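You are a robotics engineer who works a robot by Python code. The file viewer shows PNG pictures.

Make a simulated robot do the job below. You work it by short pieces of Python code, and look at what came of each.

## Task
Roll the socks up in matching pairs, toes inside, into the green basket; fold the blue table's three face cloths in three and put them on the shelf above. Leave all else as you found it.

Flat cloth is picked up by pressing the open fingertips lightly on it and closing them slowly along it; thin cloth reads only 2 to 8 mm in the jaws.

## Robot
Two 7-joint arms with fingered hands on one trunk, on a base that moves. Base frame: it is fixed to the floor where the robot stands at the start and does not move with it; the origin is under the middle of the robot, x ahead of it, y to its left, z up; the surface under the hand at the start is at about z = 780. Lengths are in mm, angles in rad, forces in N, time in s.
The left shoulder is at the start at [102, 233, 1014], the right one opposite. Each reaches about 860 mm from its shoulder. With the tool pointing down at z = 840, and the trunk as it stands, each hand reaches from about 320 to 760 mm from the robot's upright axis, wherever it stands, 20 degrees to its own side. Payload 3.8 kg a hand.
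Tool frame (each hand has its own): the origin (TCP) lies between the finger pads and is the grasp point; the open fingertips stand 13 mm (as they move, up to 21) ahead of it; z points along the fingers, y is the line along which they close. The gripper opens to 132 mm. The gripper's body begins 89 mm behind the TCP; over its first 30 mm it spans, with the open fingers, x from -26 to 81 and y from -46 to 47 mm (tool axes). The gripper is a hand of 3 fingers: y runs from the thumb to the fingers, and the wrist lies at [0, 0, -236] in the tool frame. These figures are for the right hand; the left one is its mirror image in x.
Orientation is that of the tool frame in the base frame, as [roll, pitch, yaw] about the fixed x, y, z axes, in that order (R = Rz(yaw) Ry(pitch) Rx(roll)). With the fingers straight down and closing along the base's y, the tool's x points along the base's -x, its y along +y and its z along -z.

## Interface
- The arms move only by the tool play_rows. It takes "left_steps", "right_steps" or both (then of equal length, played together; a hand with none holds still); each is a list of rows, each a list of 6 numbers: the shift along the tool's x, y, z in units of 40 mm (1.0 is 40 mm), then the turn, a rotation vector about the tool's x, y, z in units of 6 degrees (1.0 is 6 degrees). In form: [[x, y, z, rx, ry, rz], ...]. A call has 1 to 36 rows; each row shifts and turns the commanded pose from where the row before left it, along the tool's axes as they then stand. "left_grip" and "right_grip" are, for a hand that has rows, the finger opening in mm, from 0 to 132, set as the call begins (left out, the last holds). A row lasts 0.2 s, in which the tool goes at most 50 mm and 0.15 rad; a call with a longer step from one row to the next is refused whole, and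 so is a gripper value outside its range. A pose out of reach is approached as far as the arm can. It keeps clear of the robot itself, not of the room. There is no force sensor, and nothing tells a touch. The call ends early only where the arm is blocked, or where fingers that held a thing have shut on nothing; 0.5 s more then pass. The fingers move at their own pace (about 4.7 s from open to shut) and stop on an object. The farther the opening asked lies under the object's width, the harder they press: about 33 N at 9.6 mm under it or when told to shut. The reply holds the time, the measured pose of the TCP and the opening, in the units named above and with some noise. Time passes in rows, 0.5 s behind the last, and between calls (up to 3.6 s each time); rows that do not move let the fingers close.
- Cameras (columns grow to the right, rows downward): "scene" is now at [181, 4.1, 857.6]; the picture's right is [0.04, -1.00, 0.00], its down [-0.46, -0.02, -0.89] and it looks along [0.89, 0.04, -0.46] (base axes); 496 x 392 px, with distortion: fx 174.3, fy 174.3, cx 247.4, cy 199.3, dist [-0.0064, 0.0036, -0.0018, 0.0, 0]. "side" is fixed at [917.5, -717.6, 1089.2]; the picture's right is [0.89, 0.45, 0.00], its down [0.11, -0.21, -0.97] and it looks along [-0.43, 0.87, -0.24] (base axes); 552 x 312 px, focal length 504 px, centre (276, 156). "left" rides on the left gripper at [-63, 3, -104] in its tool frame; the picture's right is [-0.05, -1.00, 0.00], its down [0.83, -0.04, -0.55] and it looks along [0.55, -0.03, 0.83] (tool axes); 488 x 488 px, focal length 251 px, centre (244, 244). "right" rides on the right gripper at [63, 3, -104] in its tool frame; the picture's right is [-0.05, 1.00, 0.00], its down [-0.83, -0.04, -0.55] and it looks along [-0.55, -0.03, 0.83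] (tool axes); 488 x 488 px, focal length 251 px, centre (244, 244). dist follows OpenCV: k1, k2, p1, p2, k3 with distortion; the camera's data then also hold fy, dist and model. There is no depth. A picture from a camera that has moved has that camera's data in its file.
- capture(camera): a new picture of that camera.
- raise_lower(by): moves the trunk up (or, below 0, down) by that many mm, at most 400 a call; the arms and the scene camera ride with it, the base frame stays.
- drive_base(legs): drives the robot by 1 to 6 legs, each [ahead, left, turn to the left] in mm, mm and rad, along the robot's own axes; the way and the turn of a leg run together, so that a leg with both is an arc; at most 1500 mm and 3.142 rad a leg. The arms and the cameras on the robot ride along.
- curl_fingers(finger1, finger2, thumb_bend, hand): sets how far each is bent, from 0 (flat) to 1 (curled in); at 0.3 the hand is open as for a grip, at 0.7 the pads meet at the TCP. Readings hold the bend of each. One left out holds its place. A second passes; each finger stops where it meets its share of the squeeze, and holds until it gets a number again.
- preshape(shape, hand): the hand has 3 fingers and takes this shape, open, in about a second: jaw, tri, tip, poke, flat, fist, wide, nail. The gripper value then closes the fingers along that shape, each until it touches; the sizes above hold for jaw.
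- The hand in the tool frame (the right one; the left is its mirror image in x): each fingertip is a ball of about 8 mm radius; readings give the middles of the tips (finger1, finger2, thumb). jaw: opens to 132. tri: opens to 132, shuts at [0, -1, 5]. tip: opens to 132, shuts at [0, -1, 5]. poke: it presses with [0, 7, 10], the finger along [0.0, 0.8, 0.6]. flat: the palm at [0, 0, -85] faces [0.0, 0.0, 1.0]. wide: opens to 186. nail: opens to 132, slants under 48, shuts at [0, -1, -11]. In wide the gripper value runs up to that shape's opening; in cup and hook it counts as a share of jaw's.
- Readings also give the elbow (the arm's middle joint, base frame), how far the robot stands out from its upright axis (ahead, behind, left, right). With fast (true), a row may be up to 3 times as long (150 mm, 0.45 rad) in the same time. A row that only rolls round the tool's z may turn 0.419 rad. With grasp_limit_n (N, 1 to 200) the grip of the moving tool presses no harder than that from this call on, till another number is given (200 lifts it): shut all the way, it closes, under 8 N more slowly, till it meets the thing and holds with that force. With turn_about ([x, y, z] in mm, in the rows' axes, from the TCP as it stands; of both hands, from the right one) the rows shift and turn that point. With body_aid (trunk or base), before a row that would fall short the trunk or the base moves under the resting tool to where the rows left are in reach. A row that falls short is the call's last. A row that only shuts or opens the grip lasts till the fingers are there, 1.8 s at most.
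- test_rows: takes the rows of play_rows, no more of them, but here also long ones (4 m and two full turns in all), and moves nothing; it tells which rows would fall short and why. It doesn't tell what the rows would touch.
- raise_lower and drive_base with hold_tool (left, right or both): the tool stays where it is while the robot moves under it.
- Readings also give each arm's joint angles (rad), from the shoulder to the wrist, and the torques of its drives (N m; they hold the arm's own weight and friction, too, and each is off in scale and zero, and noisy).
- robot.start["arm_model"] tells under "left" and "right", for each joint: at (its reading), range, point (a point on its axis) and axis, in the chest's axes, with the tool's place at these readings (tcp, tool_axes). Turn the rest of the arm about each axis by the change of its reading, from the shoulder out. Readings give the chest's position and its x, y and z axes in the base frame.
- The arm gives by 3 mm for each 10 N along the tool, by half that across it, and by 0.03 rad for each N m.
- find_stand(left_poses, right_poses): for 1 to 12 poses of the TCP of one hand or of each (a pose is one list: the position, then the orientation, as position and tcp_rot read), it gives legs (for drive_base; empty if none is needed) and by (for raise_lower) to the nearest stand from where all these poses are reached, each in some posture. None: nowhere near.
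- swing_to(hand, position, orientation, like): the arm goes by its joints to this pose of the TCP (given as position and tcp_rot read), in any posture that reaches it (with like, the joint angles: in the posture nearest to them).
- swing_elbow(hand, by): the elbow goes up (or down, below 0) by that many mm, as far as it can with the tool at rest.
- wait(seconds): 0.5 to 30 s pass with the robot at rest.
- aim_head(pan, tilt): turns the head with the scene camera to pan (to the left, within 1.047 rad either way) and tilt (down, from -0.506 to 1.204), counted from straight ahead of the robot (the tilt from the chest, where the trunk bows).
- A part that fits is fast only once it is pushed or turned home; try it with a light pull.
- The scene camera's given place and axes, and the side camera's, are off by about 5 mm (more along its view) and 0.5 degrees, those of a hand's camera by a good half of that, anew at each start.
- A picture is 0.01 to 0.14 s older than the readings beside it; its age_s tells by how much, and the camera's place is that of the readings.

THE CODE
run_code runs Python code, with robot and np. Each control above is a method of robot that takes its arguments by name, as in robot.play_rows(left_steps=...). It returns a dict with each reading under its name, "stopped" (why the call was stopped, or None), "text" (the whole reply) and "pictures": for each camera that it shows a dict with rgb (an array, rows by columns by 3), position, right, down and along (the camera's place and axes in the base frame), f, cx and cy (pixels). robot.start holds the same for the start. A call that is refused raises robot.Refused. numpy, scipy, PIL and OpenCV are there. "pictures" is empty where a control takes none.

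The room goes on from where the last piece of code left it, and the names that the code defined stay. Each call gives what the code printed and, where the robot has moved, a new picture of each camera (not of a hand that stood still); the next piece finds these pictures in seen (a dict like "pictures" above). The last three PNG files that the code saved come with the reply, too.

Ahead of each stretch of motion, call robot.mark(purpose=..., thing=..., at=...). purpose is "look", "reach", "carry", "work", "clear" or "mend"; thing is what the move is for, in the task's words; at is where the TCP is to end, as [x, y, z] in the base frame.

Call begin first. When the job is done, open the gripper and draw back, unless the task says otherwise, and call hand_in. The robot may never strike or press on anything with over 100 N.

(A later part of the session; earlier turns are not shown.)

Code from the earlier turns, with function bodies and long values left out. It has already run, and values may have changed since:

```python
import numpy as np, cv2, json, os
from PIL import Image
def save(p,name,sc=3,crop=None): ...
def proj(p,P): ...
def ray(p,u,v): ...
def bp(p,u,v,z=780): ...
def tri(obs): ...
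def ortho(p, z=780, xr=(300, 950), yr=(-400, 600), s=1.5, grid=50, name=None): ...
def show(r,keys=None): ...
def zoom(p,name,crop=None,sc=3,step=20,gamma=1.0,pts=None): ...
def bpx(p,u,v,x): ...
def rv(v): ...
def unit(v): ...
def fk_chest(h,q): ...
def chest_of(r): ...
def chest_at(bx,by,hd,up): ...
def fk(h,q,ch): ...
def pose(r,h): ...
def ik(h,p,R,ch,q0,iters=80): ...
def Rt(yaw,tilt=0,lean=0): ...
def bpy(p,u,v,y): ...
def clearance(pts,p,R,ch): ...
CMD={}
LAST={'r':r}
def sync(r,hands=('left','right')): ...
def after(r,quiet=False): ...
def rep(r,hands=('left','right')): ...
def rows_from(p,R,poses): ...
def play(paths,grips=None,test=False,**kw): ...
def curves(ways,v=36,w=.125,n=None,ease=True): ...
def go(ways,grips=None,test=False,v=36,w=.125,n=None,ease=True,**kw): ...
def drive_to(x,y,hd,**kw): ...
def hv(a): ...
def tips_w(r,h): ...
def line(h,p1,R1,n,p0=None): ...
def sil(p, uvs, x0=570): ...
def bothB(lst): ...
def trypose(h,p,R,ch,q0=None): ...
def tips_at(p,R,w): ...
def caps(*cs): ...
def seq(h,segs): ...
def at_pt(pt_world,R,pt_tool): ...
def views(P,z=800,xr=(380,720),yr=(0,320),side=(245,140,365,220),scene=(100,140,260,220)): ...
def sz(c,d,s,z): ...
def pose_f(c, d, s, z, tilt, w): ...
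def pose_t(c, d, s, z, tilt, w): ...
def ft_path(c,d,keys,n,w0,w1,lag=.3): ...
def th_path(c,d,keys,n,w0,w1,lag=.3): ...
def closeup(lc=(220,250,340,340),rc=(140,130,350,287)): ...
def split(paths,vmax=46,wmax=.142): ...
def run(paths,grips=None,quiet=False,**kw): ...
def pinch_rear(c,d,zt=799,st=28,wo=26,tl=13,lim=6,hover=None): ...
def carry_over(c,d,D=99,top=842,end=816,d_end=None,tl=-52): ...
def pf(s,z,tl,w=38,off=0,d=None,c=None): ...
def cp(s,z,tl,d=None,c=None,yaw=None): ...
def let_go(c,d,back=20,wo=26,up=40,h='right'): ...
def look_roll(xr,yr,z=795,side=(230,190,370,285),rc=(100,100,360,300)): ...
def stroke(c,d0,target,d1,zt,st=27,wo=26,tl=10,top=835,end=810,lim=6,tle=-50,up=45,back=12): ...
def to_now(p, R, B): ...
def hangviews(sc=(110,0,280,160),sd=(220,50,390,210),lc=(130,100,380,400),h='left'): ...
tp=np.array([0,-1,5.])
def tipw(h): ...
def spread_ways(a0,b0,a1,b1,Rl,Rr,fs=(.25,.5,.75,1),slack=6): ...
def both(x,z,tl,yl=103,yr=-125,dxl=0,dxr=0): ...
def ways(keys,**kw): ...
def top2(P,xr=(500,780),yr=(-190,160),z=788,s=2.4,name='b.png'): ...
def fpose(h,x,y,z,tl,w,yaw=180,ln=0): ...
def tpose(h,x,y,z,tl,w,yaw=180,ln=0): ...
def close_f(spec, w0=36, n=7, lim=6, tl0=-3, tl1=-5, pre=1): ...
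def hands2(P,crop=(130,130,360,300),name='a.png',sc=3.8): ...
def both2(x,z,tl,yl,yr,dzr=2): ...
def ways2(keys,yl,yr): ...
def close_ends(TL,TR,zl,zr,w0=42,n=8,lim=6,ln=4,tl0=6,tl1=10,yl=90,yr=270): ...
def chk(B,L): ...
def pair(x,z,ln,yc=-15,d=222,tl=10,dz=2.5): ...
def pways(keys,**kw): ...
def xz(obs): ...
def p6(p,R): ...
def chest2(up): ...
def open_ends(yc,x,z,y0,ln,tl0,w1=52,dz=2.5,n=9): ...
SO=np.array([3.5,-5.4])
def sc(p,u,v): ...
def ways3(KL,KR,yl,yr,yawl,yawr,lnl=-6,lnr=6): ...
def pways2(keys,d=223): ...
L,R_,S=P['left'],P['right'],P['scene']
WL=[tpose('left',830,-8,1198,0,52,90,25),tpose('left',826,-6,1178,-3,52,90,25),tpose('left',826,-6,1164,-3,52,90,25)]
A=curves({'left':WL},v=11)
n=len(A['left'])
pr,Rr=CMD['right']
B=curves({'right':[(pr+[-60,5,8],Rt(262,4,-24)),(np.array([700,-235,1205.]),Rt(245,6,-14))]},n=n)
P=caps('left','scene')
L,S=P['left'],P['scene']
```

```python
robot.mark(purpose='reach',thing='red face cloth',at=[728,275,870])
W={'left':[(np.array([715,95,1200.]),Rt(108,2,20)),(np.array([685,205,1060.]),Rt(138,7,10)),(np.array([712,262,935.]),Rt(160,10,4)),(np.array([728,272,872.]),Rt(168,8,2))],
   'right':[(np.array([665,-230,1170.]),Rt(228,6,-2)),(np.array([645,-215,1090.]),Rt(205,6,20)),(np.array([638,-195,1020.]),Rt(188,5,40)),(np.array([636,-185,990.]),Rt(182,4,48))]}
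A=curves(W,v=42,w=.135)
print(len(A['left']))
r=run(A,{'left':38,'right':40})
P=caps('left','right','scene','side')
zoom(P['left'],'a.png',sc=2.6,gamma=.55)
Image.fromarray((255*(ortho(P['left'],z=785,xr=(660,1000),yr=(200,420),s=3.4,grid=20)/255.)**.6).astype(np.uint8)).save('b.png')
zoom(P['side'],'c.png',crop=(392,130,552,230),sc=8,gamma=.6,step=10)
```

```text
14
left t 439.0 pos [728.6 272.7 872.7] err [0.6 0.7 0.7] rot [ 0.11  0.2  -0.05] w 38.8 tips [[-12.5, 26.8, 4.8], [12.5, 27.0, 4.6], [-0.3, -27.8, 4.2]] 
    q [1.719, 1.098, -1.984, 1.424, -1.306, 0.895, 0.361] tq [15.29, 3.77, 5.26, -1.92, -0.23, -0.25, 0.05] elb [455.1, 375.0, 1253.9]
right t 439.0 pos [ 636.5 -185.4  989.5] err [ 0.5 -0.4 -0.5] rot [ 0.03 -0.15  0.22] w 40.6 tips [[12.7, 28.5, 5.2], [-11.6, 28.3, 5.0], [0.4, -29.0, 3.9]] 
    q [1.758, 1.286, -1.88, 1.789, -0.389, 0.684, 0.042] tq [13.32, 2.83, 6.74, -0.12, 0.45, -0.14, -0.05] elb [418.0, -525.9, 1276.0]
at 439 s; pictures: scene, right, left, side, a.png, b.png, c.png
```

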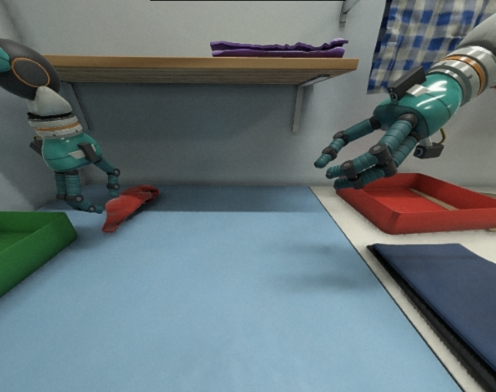

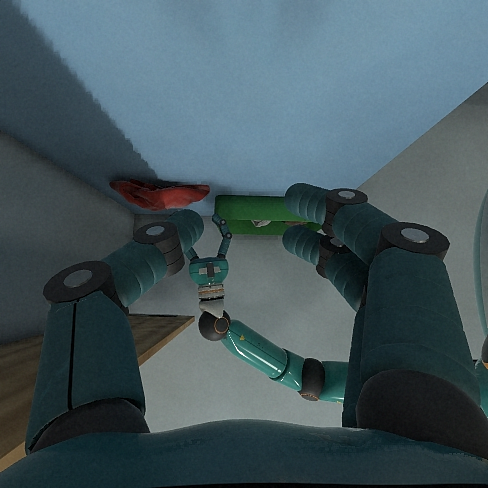

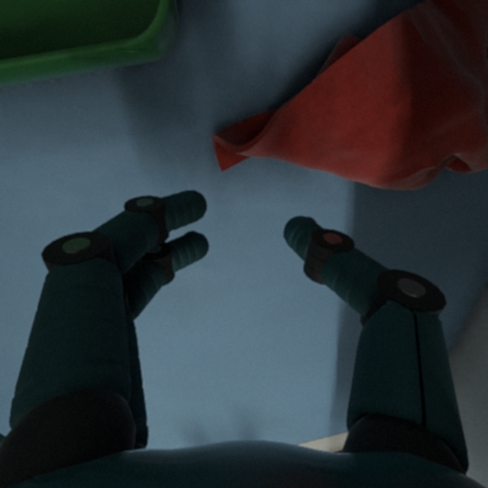

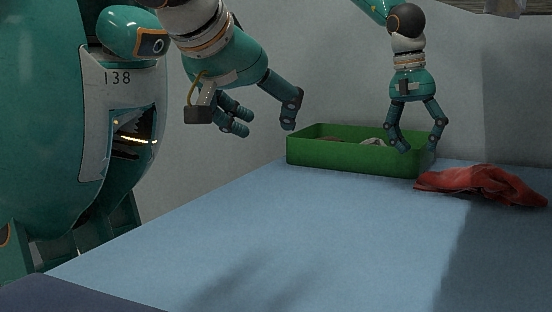

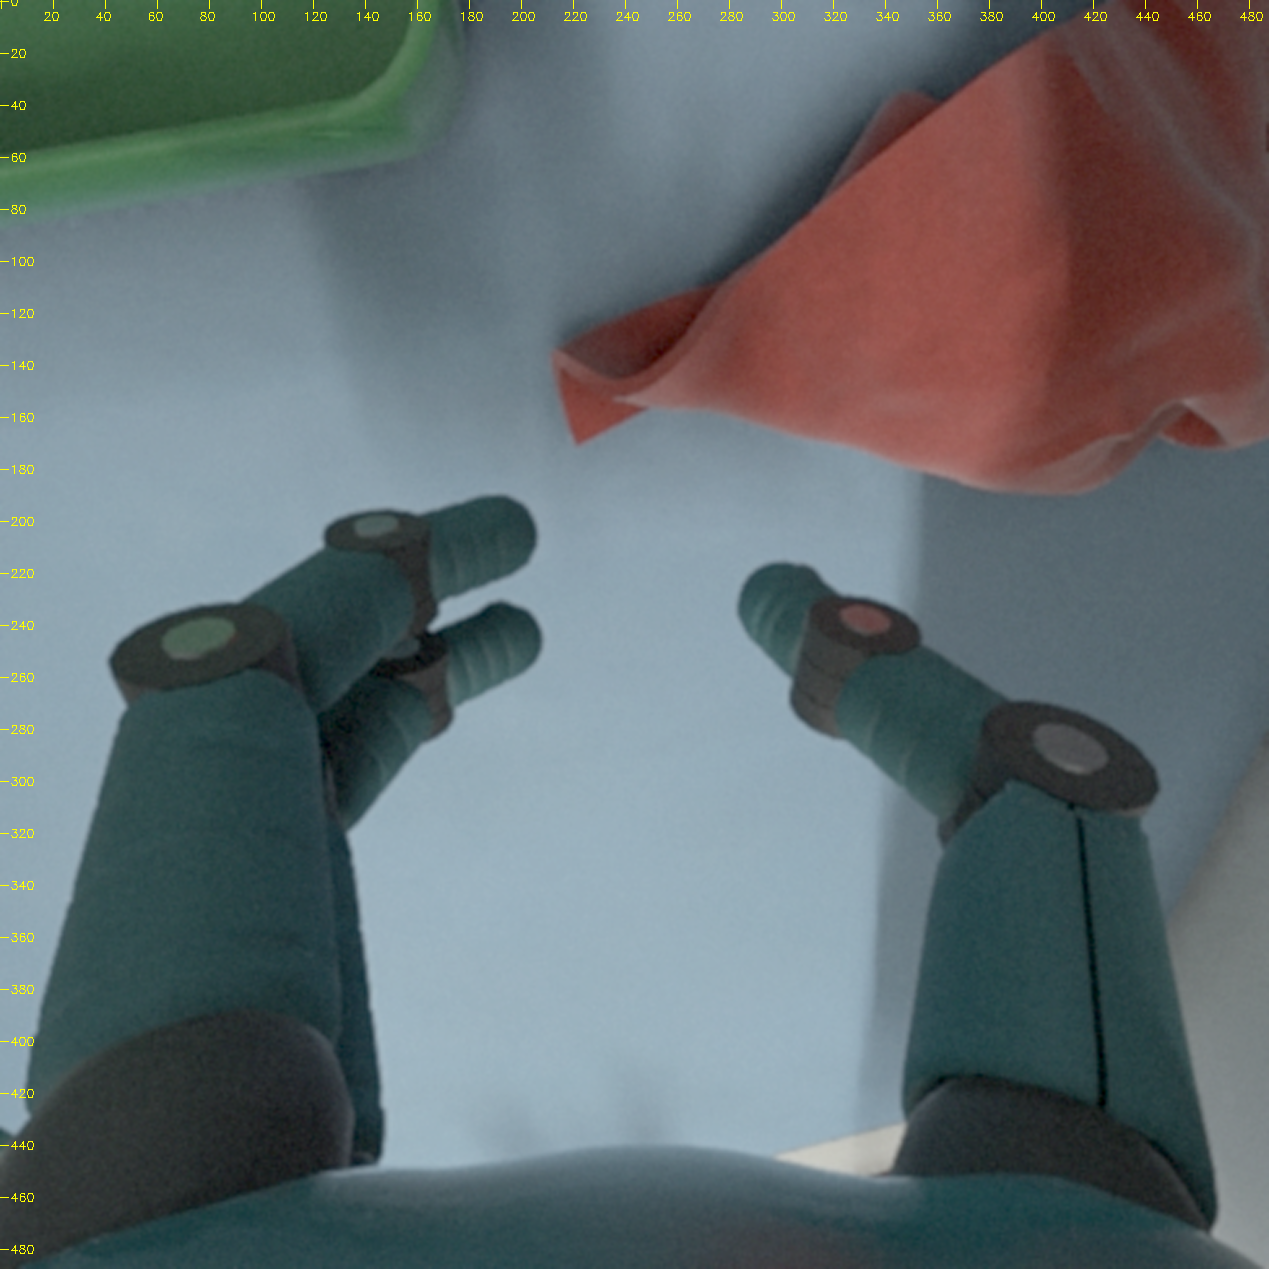

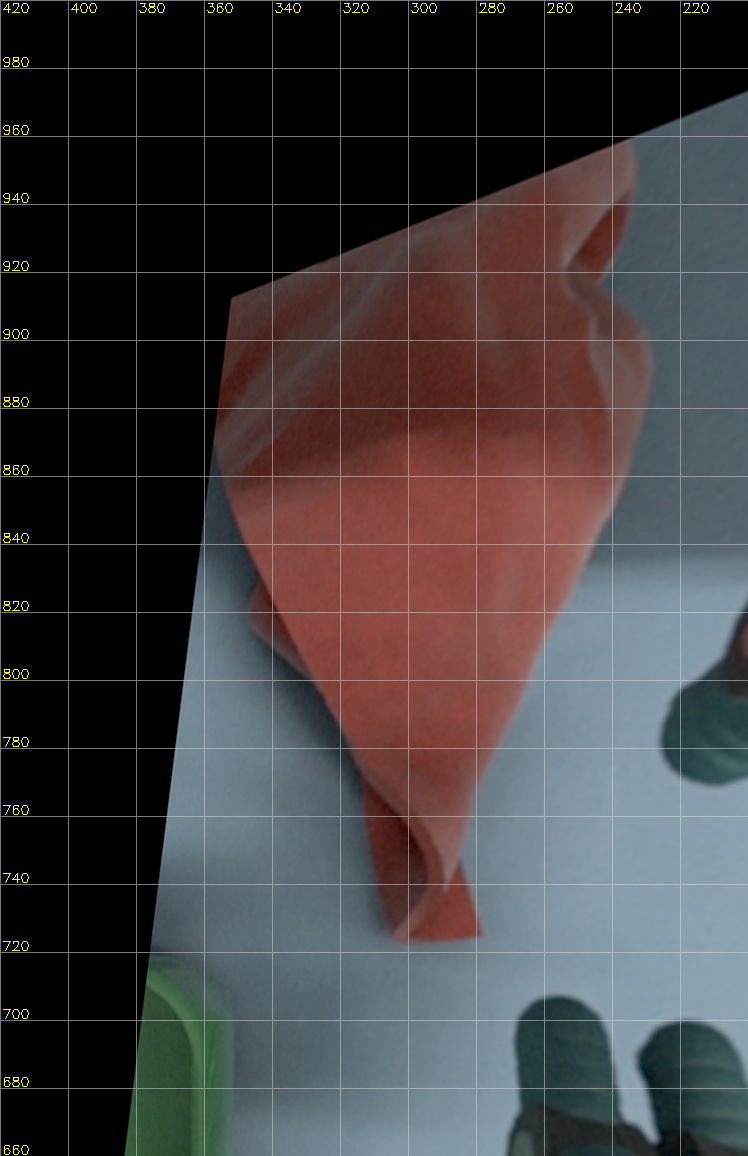

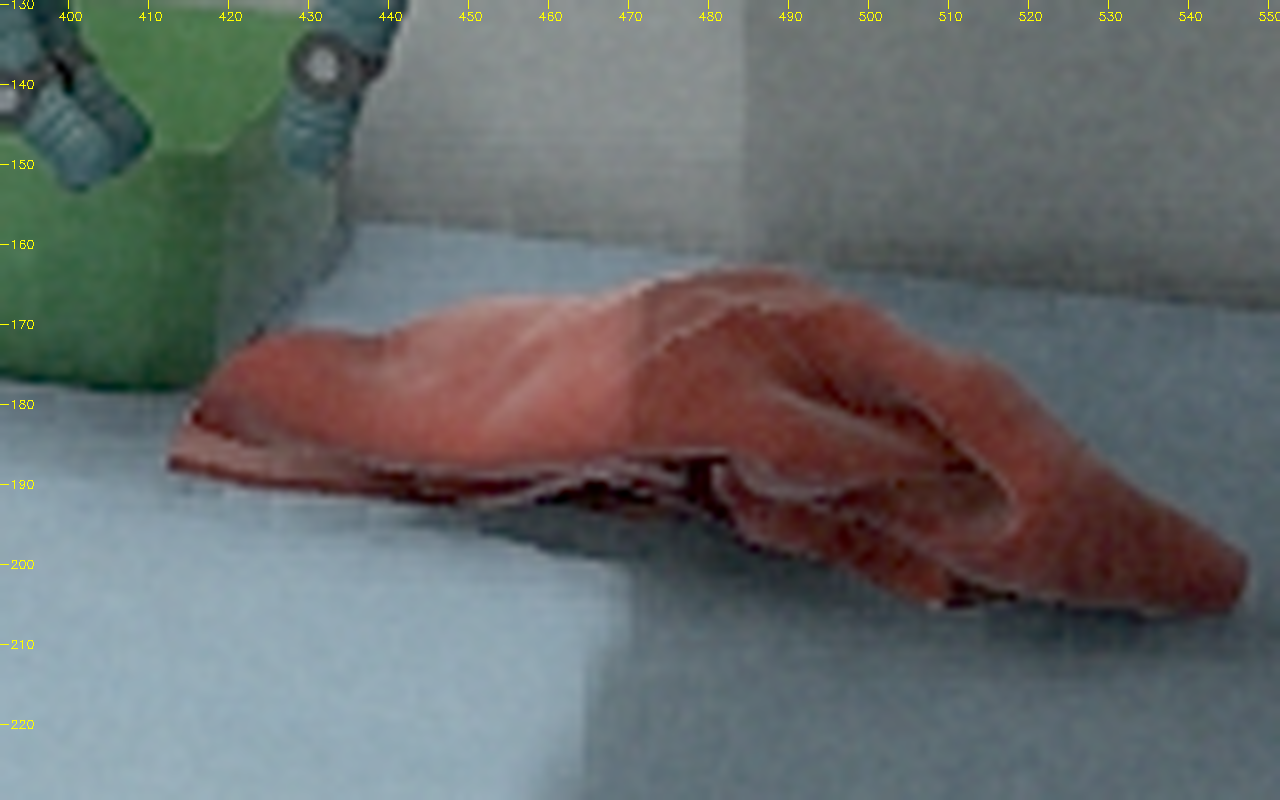

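```python
Ps=[caps('left','right','side','scene') for i in range(4)]
P={c:dict(Ps[0][c],rgb=np.mean([p[c]['rgb'] for p in Ps],0).astype(np.uint8)) for c in Ps[0]}
def st(im,lo=.5,hi=99.5,g=.7):
    a,b=np.percentile(im,[lo,hi]);return (255*np.clip((im-a)/(b-a),0,1)**g).astype(np.uint8)
Image.fromarray(st(zoom(P['left'],None,crop=(195,60,345,200),sc=8,step=10))).save('a.png')
Image.fromarray(np.hstack([st(zoom(P['scene'],None,crop=(92,180,162,245),sc=12,step=10)),st(zoom(P['right'],None,crop=(150,165,220,230),sc=12,step=10))])).save('b.png')
Image.fromarray(st(zoom(P['side'],None,crop=(405,160,485,205),sc=16,step=10))).save('c.png')
```

```text
at 439 s; pictures: a.png, b.png, c.png
```

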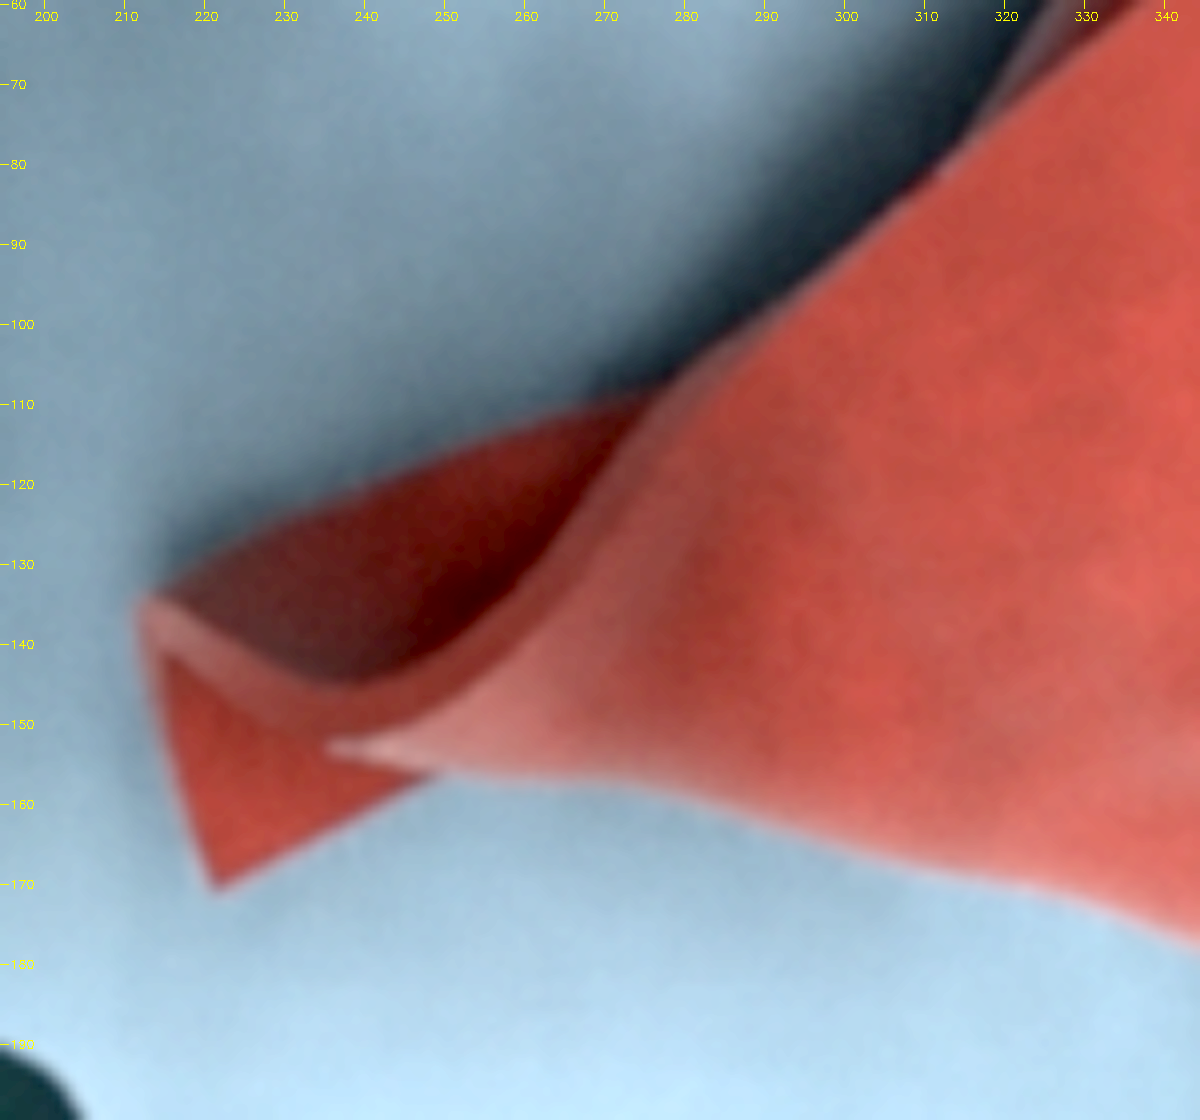

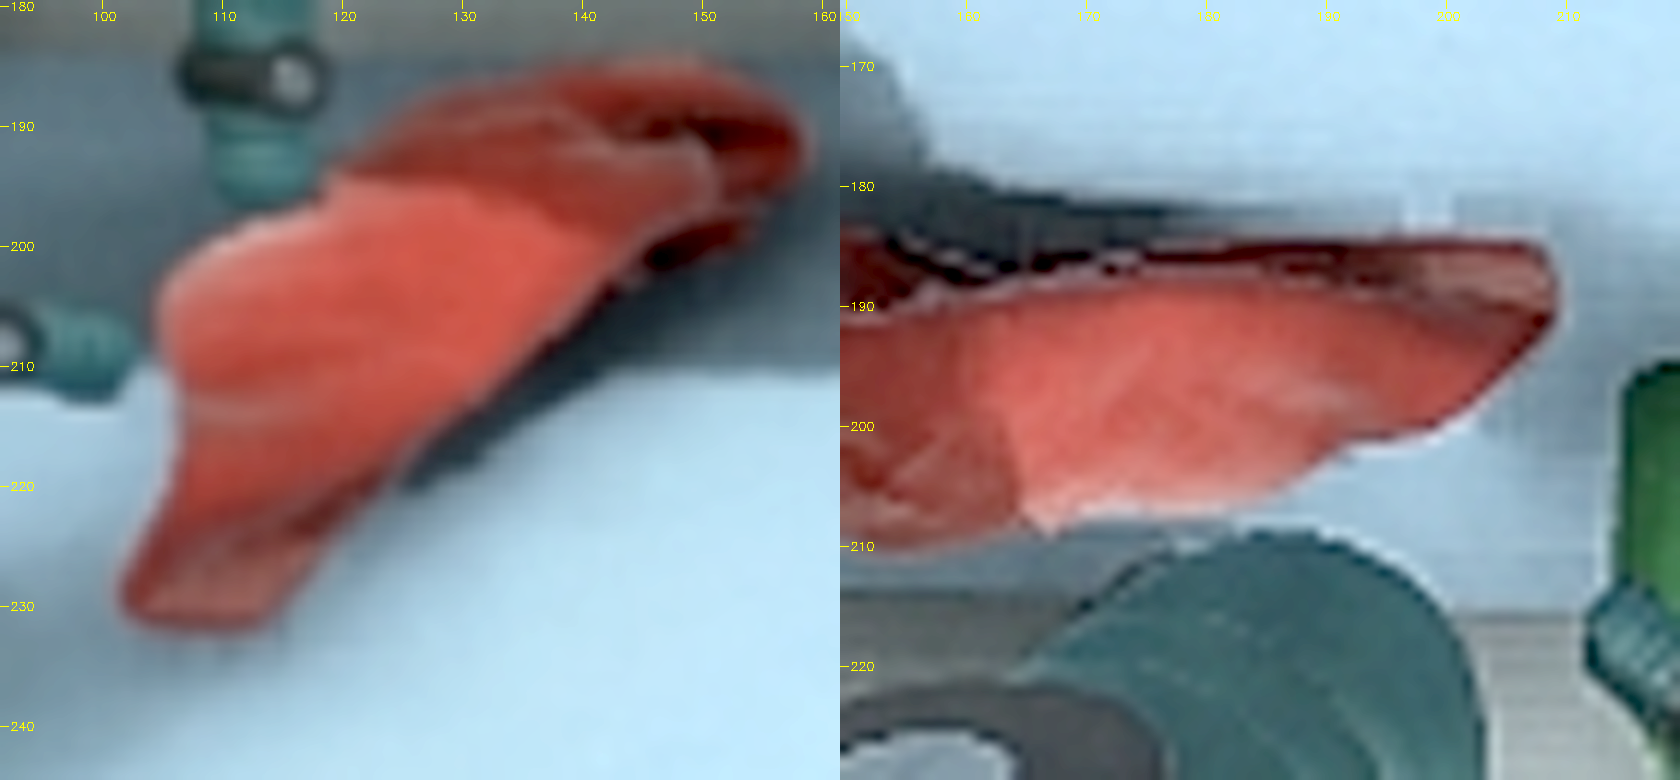

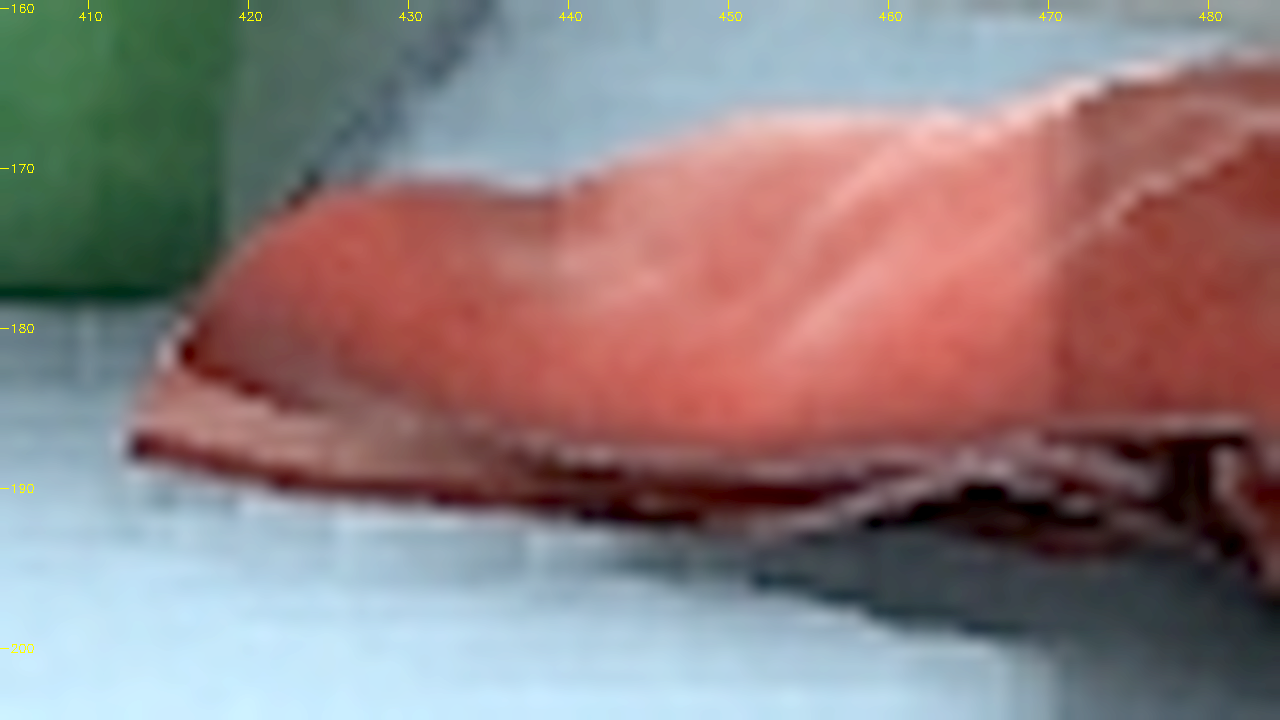

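```python
L,R_,S,D=P['left'],P['right'],P['scene'],P['side']
print('tip',tri([(L,221.5,170.5),(D,412.5,186.5)]),bp(L,221.5,170.5,783))
print('fold',tri([(L,212.5,134.5),(D,415,181)]),bp(L,212.5,134.5,785))
# hem points in left picture vs side silhouette
side=np.array([[415,181],[417,178],[419.5,175],[422,172.5],[425,171.3],[429,170.8],[434,171.3],[438,171.6],[444,169],[451,167],[458,166.7]])
sd=np.array([np.interp(np.linspace(0,10,200),np.arange(11),side[:,k]) for k in(0,1)]).T
for u,v in [(218,139),(225,143.5),(232,147.5),(240,148.5),(248,146),(256,140),(265,129),(275,113),(295,94)]:
    zs=np.arange(780,850,.5);X=np.array([bp(L,u,v,z) for z in zs]);uv=proj(D,X)
    dd=np.linalg.norm(uv[:,None]-sd[None],axis=2).min(1);i=dd.argmin();print((u,v),X[i],dd[i].round(1),'scene',proj(S,X[i])-SO,'right',proj(R_,X[i]))
print(robot.start['arm_model']['left'].keys() if isinstance(robot.start['arm_model']['left'],dict) else '')
ch=chest_of(LAST['r'])
for yaw in (90,250,270,280):
    for ln in (0,-10,-20,10):
        o=trypose('left',[740,298,800],Rt(yaw,0,ln),ch);print(yaw,ln,np.round(o[0],2),round(o[1],1))
```

```text
tip (array([726.19, 279.83, 788.99]), [1.4153000843980716, 1.4153000843980326]) [724.86 277.83 783.  ]
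fold (array([725.27, 306.25, 793.5 ]), [1.634611614556569, 1.6346116145568137]) [723.69 304.64 785.  ]
(218, 139) [726.71 302.66 794.5 ] 0.4 scene [100.74 233.51] right [211.23 190.68]
(225, 143.5) [730.62 300.02 800.  ] 0.0 scene [102.05 230.8 ] right [209.43 192.38]
(232, 147.5) [734.37 298.02 806.5 ] 0.1 scene [102.89 227.81] right [207.69 194.57]
(240, 148.5) [738.89 297.77 812.5 ] 0.1 scene [103.34 224.8 ] right [205.74 196.81]
(248, 146) [743.67 299.2  816.5 ] 0.1 scene [103.5 222.4] right [203.83 198.49]
(256, 140) [748.76 302.17 818.5 ] 0.1 scene [103.45 220.61] right [201.95 199.58]
(265, 129) [754.93 307.32 818.5 ] 0.1 scene [103.16 219.26] right [199.84 200.15]
(275, 113) [762.21 314.56 816.5 ] 0.0 scene [102.68 218.36] right [197.54 200.2 ]
(295, 94) [774.22 322.43 818.  ] 0.1 scene [102.73 215.42] right [193.43 201.58]
dict_keys(['at', 'range', 'point', 'axis', 'slides', 'tcp', 'tool_axes'])
90 0 [ 1.27  0.92 -1.37  1.01 -1.54  1.24 -1.24] 0.0
90 -10 [ 1.34  0.71 -1.41  0.57 -1.44  1.43 -1.47] 0.0
90 -20 [ 1.38  0.48 -1.42  0.11 -1.43  1.63 -1.69] 30.5
90 10 [ 1.22  1.05 -1.37  1.27 -1.68  1.05 -1.06] 0.0
250 0 [ 1.27  0.92 -1.36  1.01 -1.55  1.24  1.56] 0.0
250 -10 [ 1.19  1.05 -1.31  1.23 -1.62  1.05  1.65] 0.0
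250 -20 [ 1.11  1.16 -1.29  1.4  -1.7   0.84  1.73] 0.0
250 10 [ 1.34  0.73 -1.44  0.65 -1.48  1.42  1.4 ] 0.0
270 0 [ 1.27  0.92 -1.36  1.01 -1.56  1.24  1.9 ] 0.0
270 -10 [ 1.19  1.05 -1.32  1.27 -1.71  1.07  2.08] 0.0
270 -20 [ 1.09  1.13 -1.25  1.46 -1.93  0.93  2.25] 0.0
270 10 [ 1.34  0.71 -1.41  0.58 -1.44  1.43  1.68] 0.0
280 0 [ 1.26  0.92 -1.35  1.01 -1.56  1.25  2.08] 0.0
280 -10 [ 1.19  1.04 -1.3   1.28 -1.75  1.1   2.28] 0.0
280 -20 [ 1.05  1.09 -1.17  1.47 -2.03  1.03  2.45] 0.0
280 10 [ 1.33  0.72 -1.39  0.56 -1.42  1.43  1.83] 0.0
at 439 s; pictures: none, as the robot has not moved
```

```python
print('rim',bp(L,150,55,849),bp(L,100,62,849),bp(L,170,30,849))
Rg=Rt(277,7,-27);G=np.array([744,299,799.])
robot.mark(purpose='reach',thing='red face cloth',at=list(G))
W={'left':[(np.array([720,282,866.]),Rt(208,8,-9)),(np.array([720,291,850.]),Rt(250,8,-21)),at_pt(G-Rg[:,2]*30,Rg,tp)]}
A=curves(W,v=25,w=.14)
print(len(A['left']))
r=run(A,{'left':31})
print(tips_w(r,'left'))
Ps=[caps('left','right','side','scene') for i in range(3)]
P={c:dict(Ps[0][c],rgb=np.mean([p[c]['rgb'] for p in Ps],0).astype(np.uint8)) for c in Ps[0]}
pts=[[724.9,277.8,783],[723.7,304.6,785],[733,296,800],[745,298,810],G]+[G+Rg@(np.array(t)-tp) for t in ([-12,23.5,5],[12,23.5,5],[0,-24.5,4])]
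Image.fromarray(st(zoom(P['left'],None,crop=(140,100,360,300),sc=5.5,step=10,pts=pts))).save('a.png')
Image.fromarray(np.hstack([st(zoom(P['scene'],None,crop=(50,150,162,245),sc=8,step=10)),st(zoom(P['right'],None,crop=(160,165,260,260),sc=8,step=10))])).save('b.png')
Image.fromarray(st(zoom(P['side'],None,crop=(345,105,485,205),sc=9,step=10))).save('c.png')
```

```text
rim [705.39 347.73 849.  ] [685.61 348.32 849.  ] [715.52 354.14 849.  ]
16
left t 442.6 pos [729.7 293.  830.4] err [0.89 0.69 0.57] rot [ 0.06 -0.03 -0.04] w 31.3 tips [[-11.5, 22.9, 5.8], [11.8, 23.7, 5.1], [-0.3, -23.9, 4.3]] 
    q [1.595, 1.154, -1.976, 1.688, -2.124, 0.778, 2.901] tq [14.19, 4.42, 6.03, -0.9, -0.35, 0.02, 0.04] elb [441.9, 396.8, 1227.0]
[[724.78 270.77 817.29]
 [745.34 271.14 828.3 ]
 [728.39 317.23 829.39]]
at 443 s; pictures: scene, left, side, a.png, b.png, c.png
```

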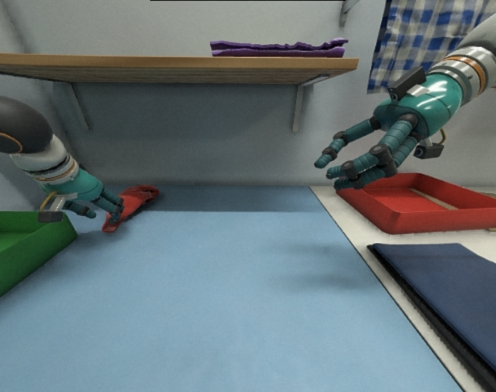

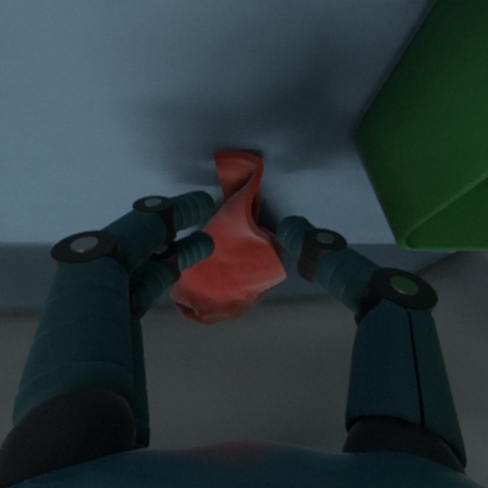

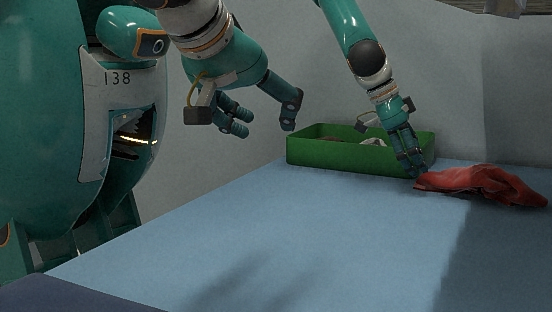

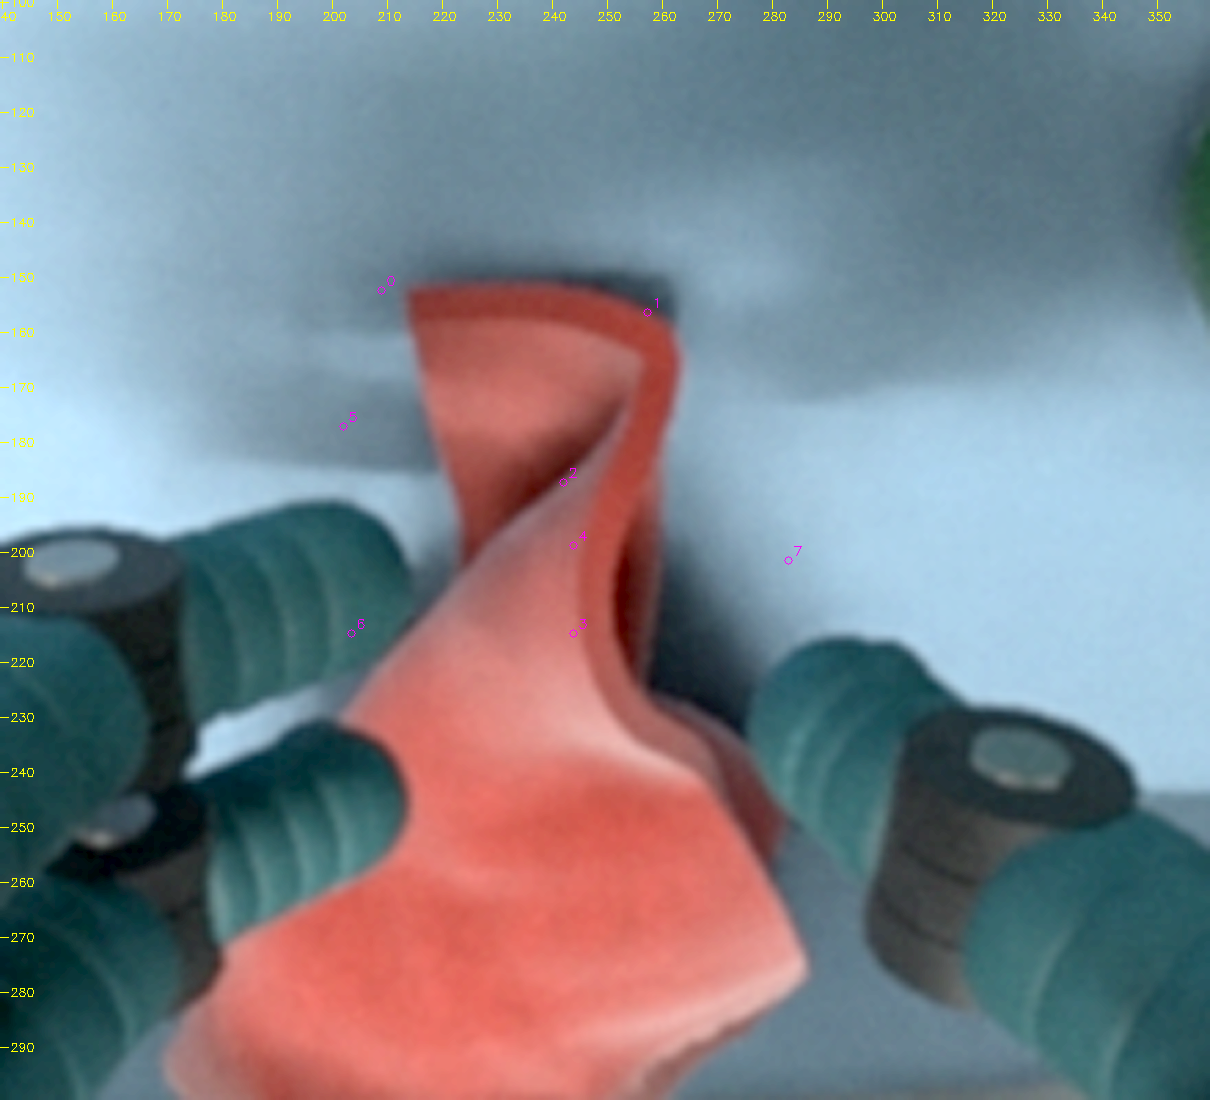

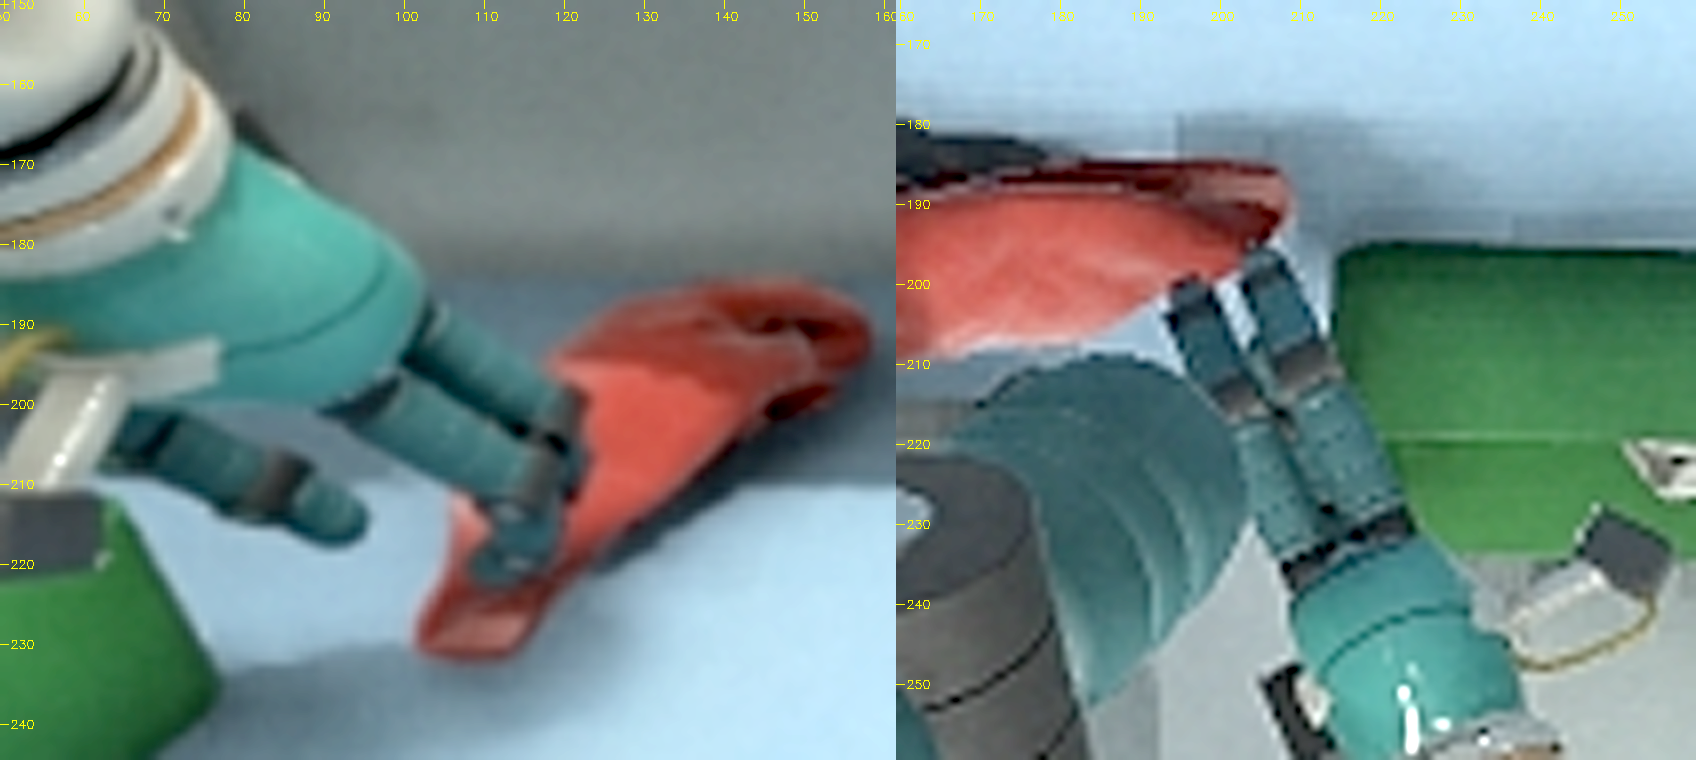

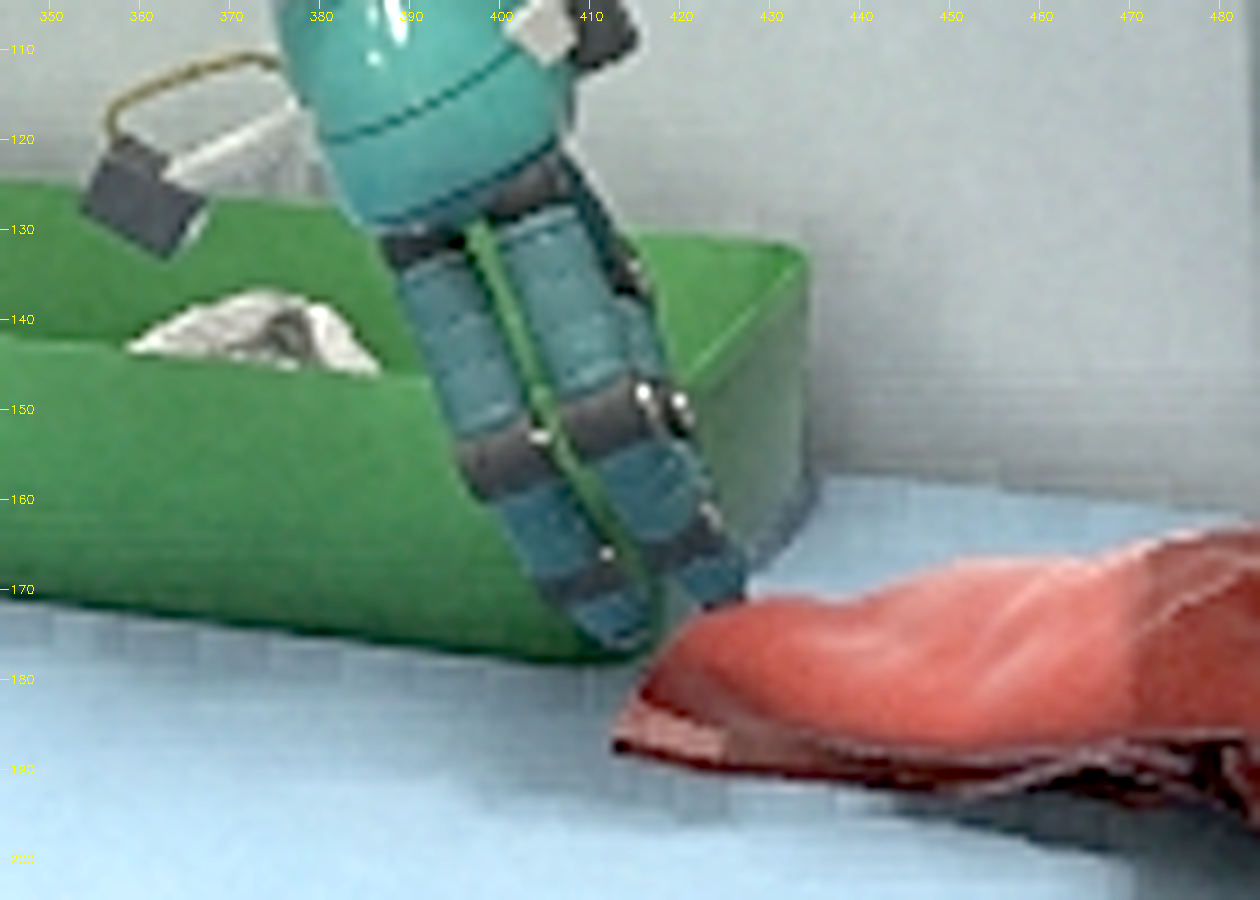

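```python
L2=P['left']
print('tip',tri([(L,221.5,170.5),(L2,214,156)]),'fold',tri([(L,212.5,134.5),(L2,262,162)]))
for u,v in [(225,143.5),(232,147.5),(240,148.5),(248,146),(256,140)]:
    print([ (z,np.round(proj(L2,bp(L,u,v,z))).tolist()) for z in (792,798,804,810,816)])
print(robot.start['arm_model']['left']['range'])
G=np.array([743,301.5,799.]);Rg=Rt(275,6,-26)
A=curves({'left':[at_pt(G,Rg,tp)]},v=10)
r=run(A,{'left':31})
print(tips_w(r,'left'))
P=caps('left')
Image.fromarray(st(zoom(P['left'],None,crop=(140,120,360,320),sc=5.5,step=10))).save('a.png')
```

```text
tip (array([724.5 , 279.68, 786.72]), [0.8087142669931449, 0.8087142669933093]) fold (array([723.36, 305.99, 790.15]), [0.6341660981494924, 0.6341660981495695])
[(792, [246.0, 174.0]), (798, [249.0, 182.0]), (804, [252.0, 190.0]), (810, [256.0, 198.0]), (816, [259.0, 207.0])]
[(792, [238.0, 179.0]), (798, [242.0, 187.0]), (804, [245.0, 195.0]), (810, [248.0, 203.0]), (816, [252.0, 211.0])]
[(792, [234.0, 186.0]), (798, [237.0, 193.0]), (804, [241.0, 201.0]), (810, [244.0, 208.0]), (816, [248.0, 217.0])]
[(792, [234.0, 193.0]), (798, [237.0, 199.0]), (804, [240.0, 207.0]), (810, [243.0, 214.0]), (816, [247.0, 222.0])]
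[(792, [237.0, 199.0]), (798, [240.0, 206.0]), (804, [243.0, 213.0]), (810, [246.0, 220.0]), (816, [250.0, 227.0])]
[[-1.15192, 2.96706], [-0.40143, 2.56563], [-2.56563, 2.56563], [0.03491, 2.51327], [-2.86234, 2.86234], [-2.00713, 2.00713], [-3.00197, 3.00197]]
left t 443.9 pos [741.1 300.  804.6] err [0.16 0.15 1.24] rot [ 0.05 -0.02 -0.08] w 31.3 tips [[-11.5, 22.9, 5.8], [11.8, 23.7, 5.1], [-0.3, -23.9, 4.3]] 
    q [1.538, 1.112, -1.97, 1.573, -2.072, 0.691, 2.801] tq [13.85, 5.21, 5.74, -1.19, -0.43, -0.17, 0.09] elb [448.0, 392.0, 1208.8]
[[735.27 277.69 792.01]
 [755.99 277.6  802.7 ]
 [740.56 324.23 803.13]]
at 444 s; pictures: scene, left, side, a.png
```

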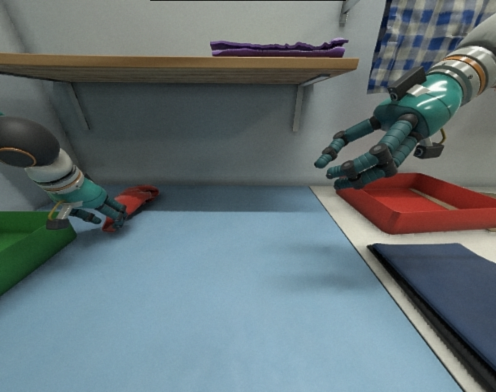

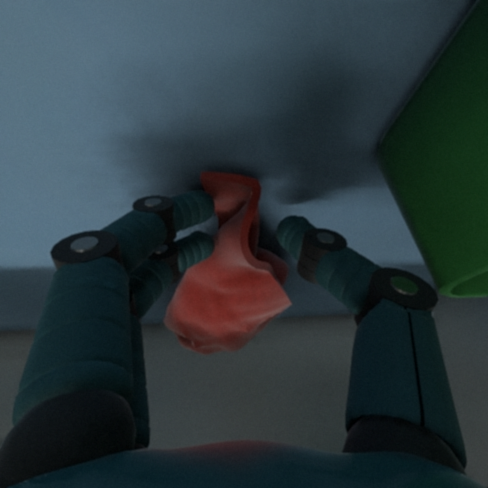

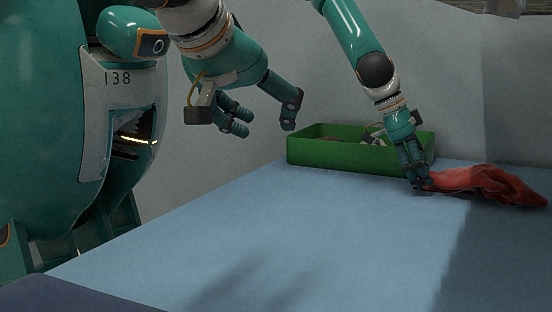

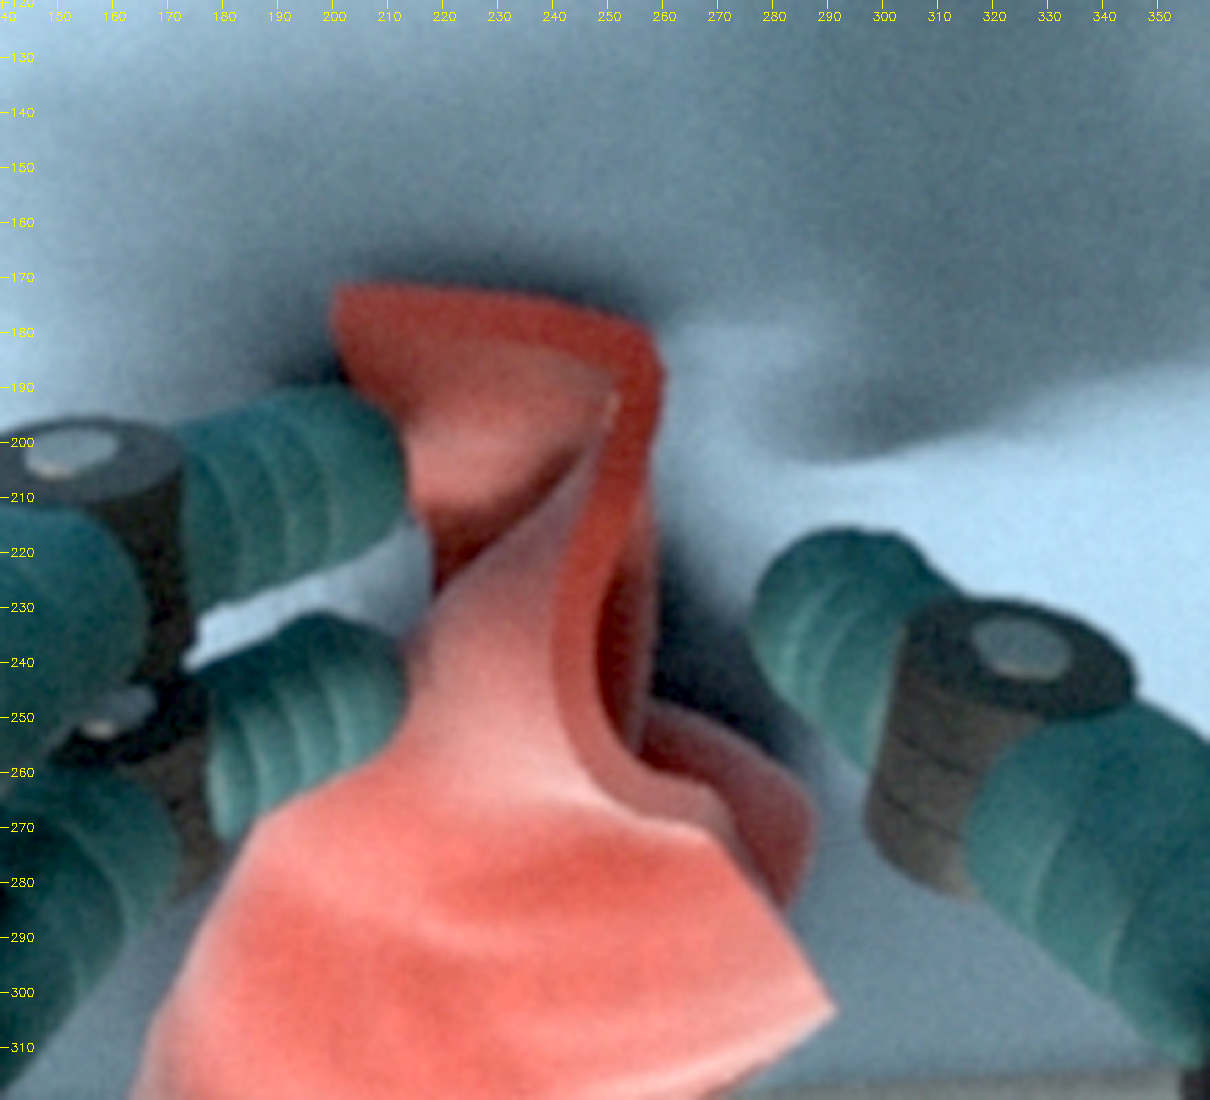

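```python
G2=G+[-2,0,3]
A={'left':[at_pt(G+(G2-G)*f,Rg,tp) for f in (.6,1,1,1,1,1)]}
r=run(A,{'left':0},grasp_limit_n=7)
print(tips_w(r,'left'))
P=caps('left')
Image.fromarray(st(zoom(P['left'],None,crop=(140,120,360,320),sc=5.5,step=10))).save('a.png')
```

```text
left t 445.7 pos [739.7 300.8 807.2] err [0.76 0.95 0.84] rot [ 0.1   0.03 -0.19] w 0.0 tips [[-11.9, 8.2, 5.7], [11.8, 6.8, 7.4], [-0.5, -7.9, 6.2]] 
    q [1.541, 1.121, -1.969, 1.585, -2.073, 0.696, 2.803] tq [13.81, 4.58, 5.53, -1.57, -0.34, -0.08, 0.01] elb [446.1, 392.9, 1211.0]
[[732.19 293.01 796.05]
 [754.09 295.48 805.03]
 [741.19 309.43 802.27]]
at 446 s; pictures: scene, left, side, a.png
```

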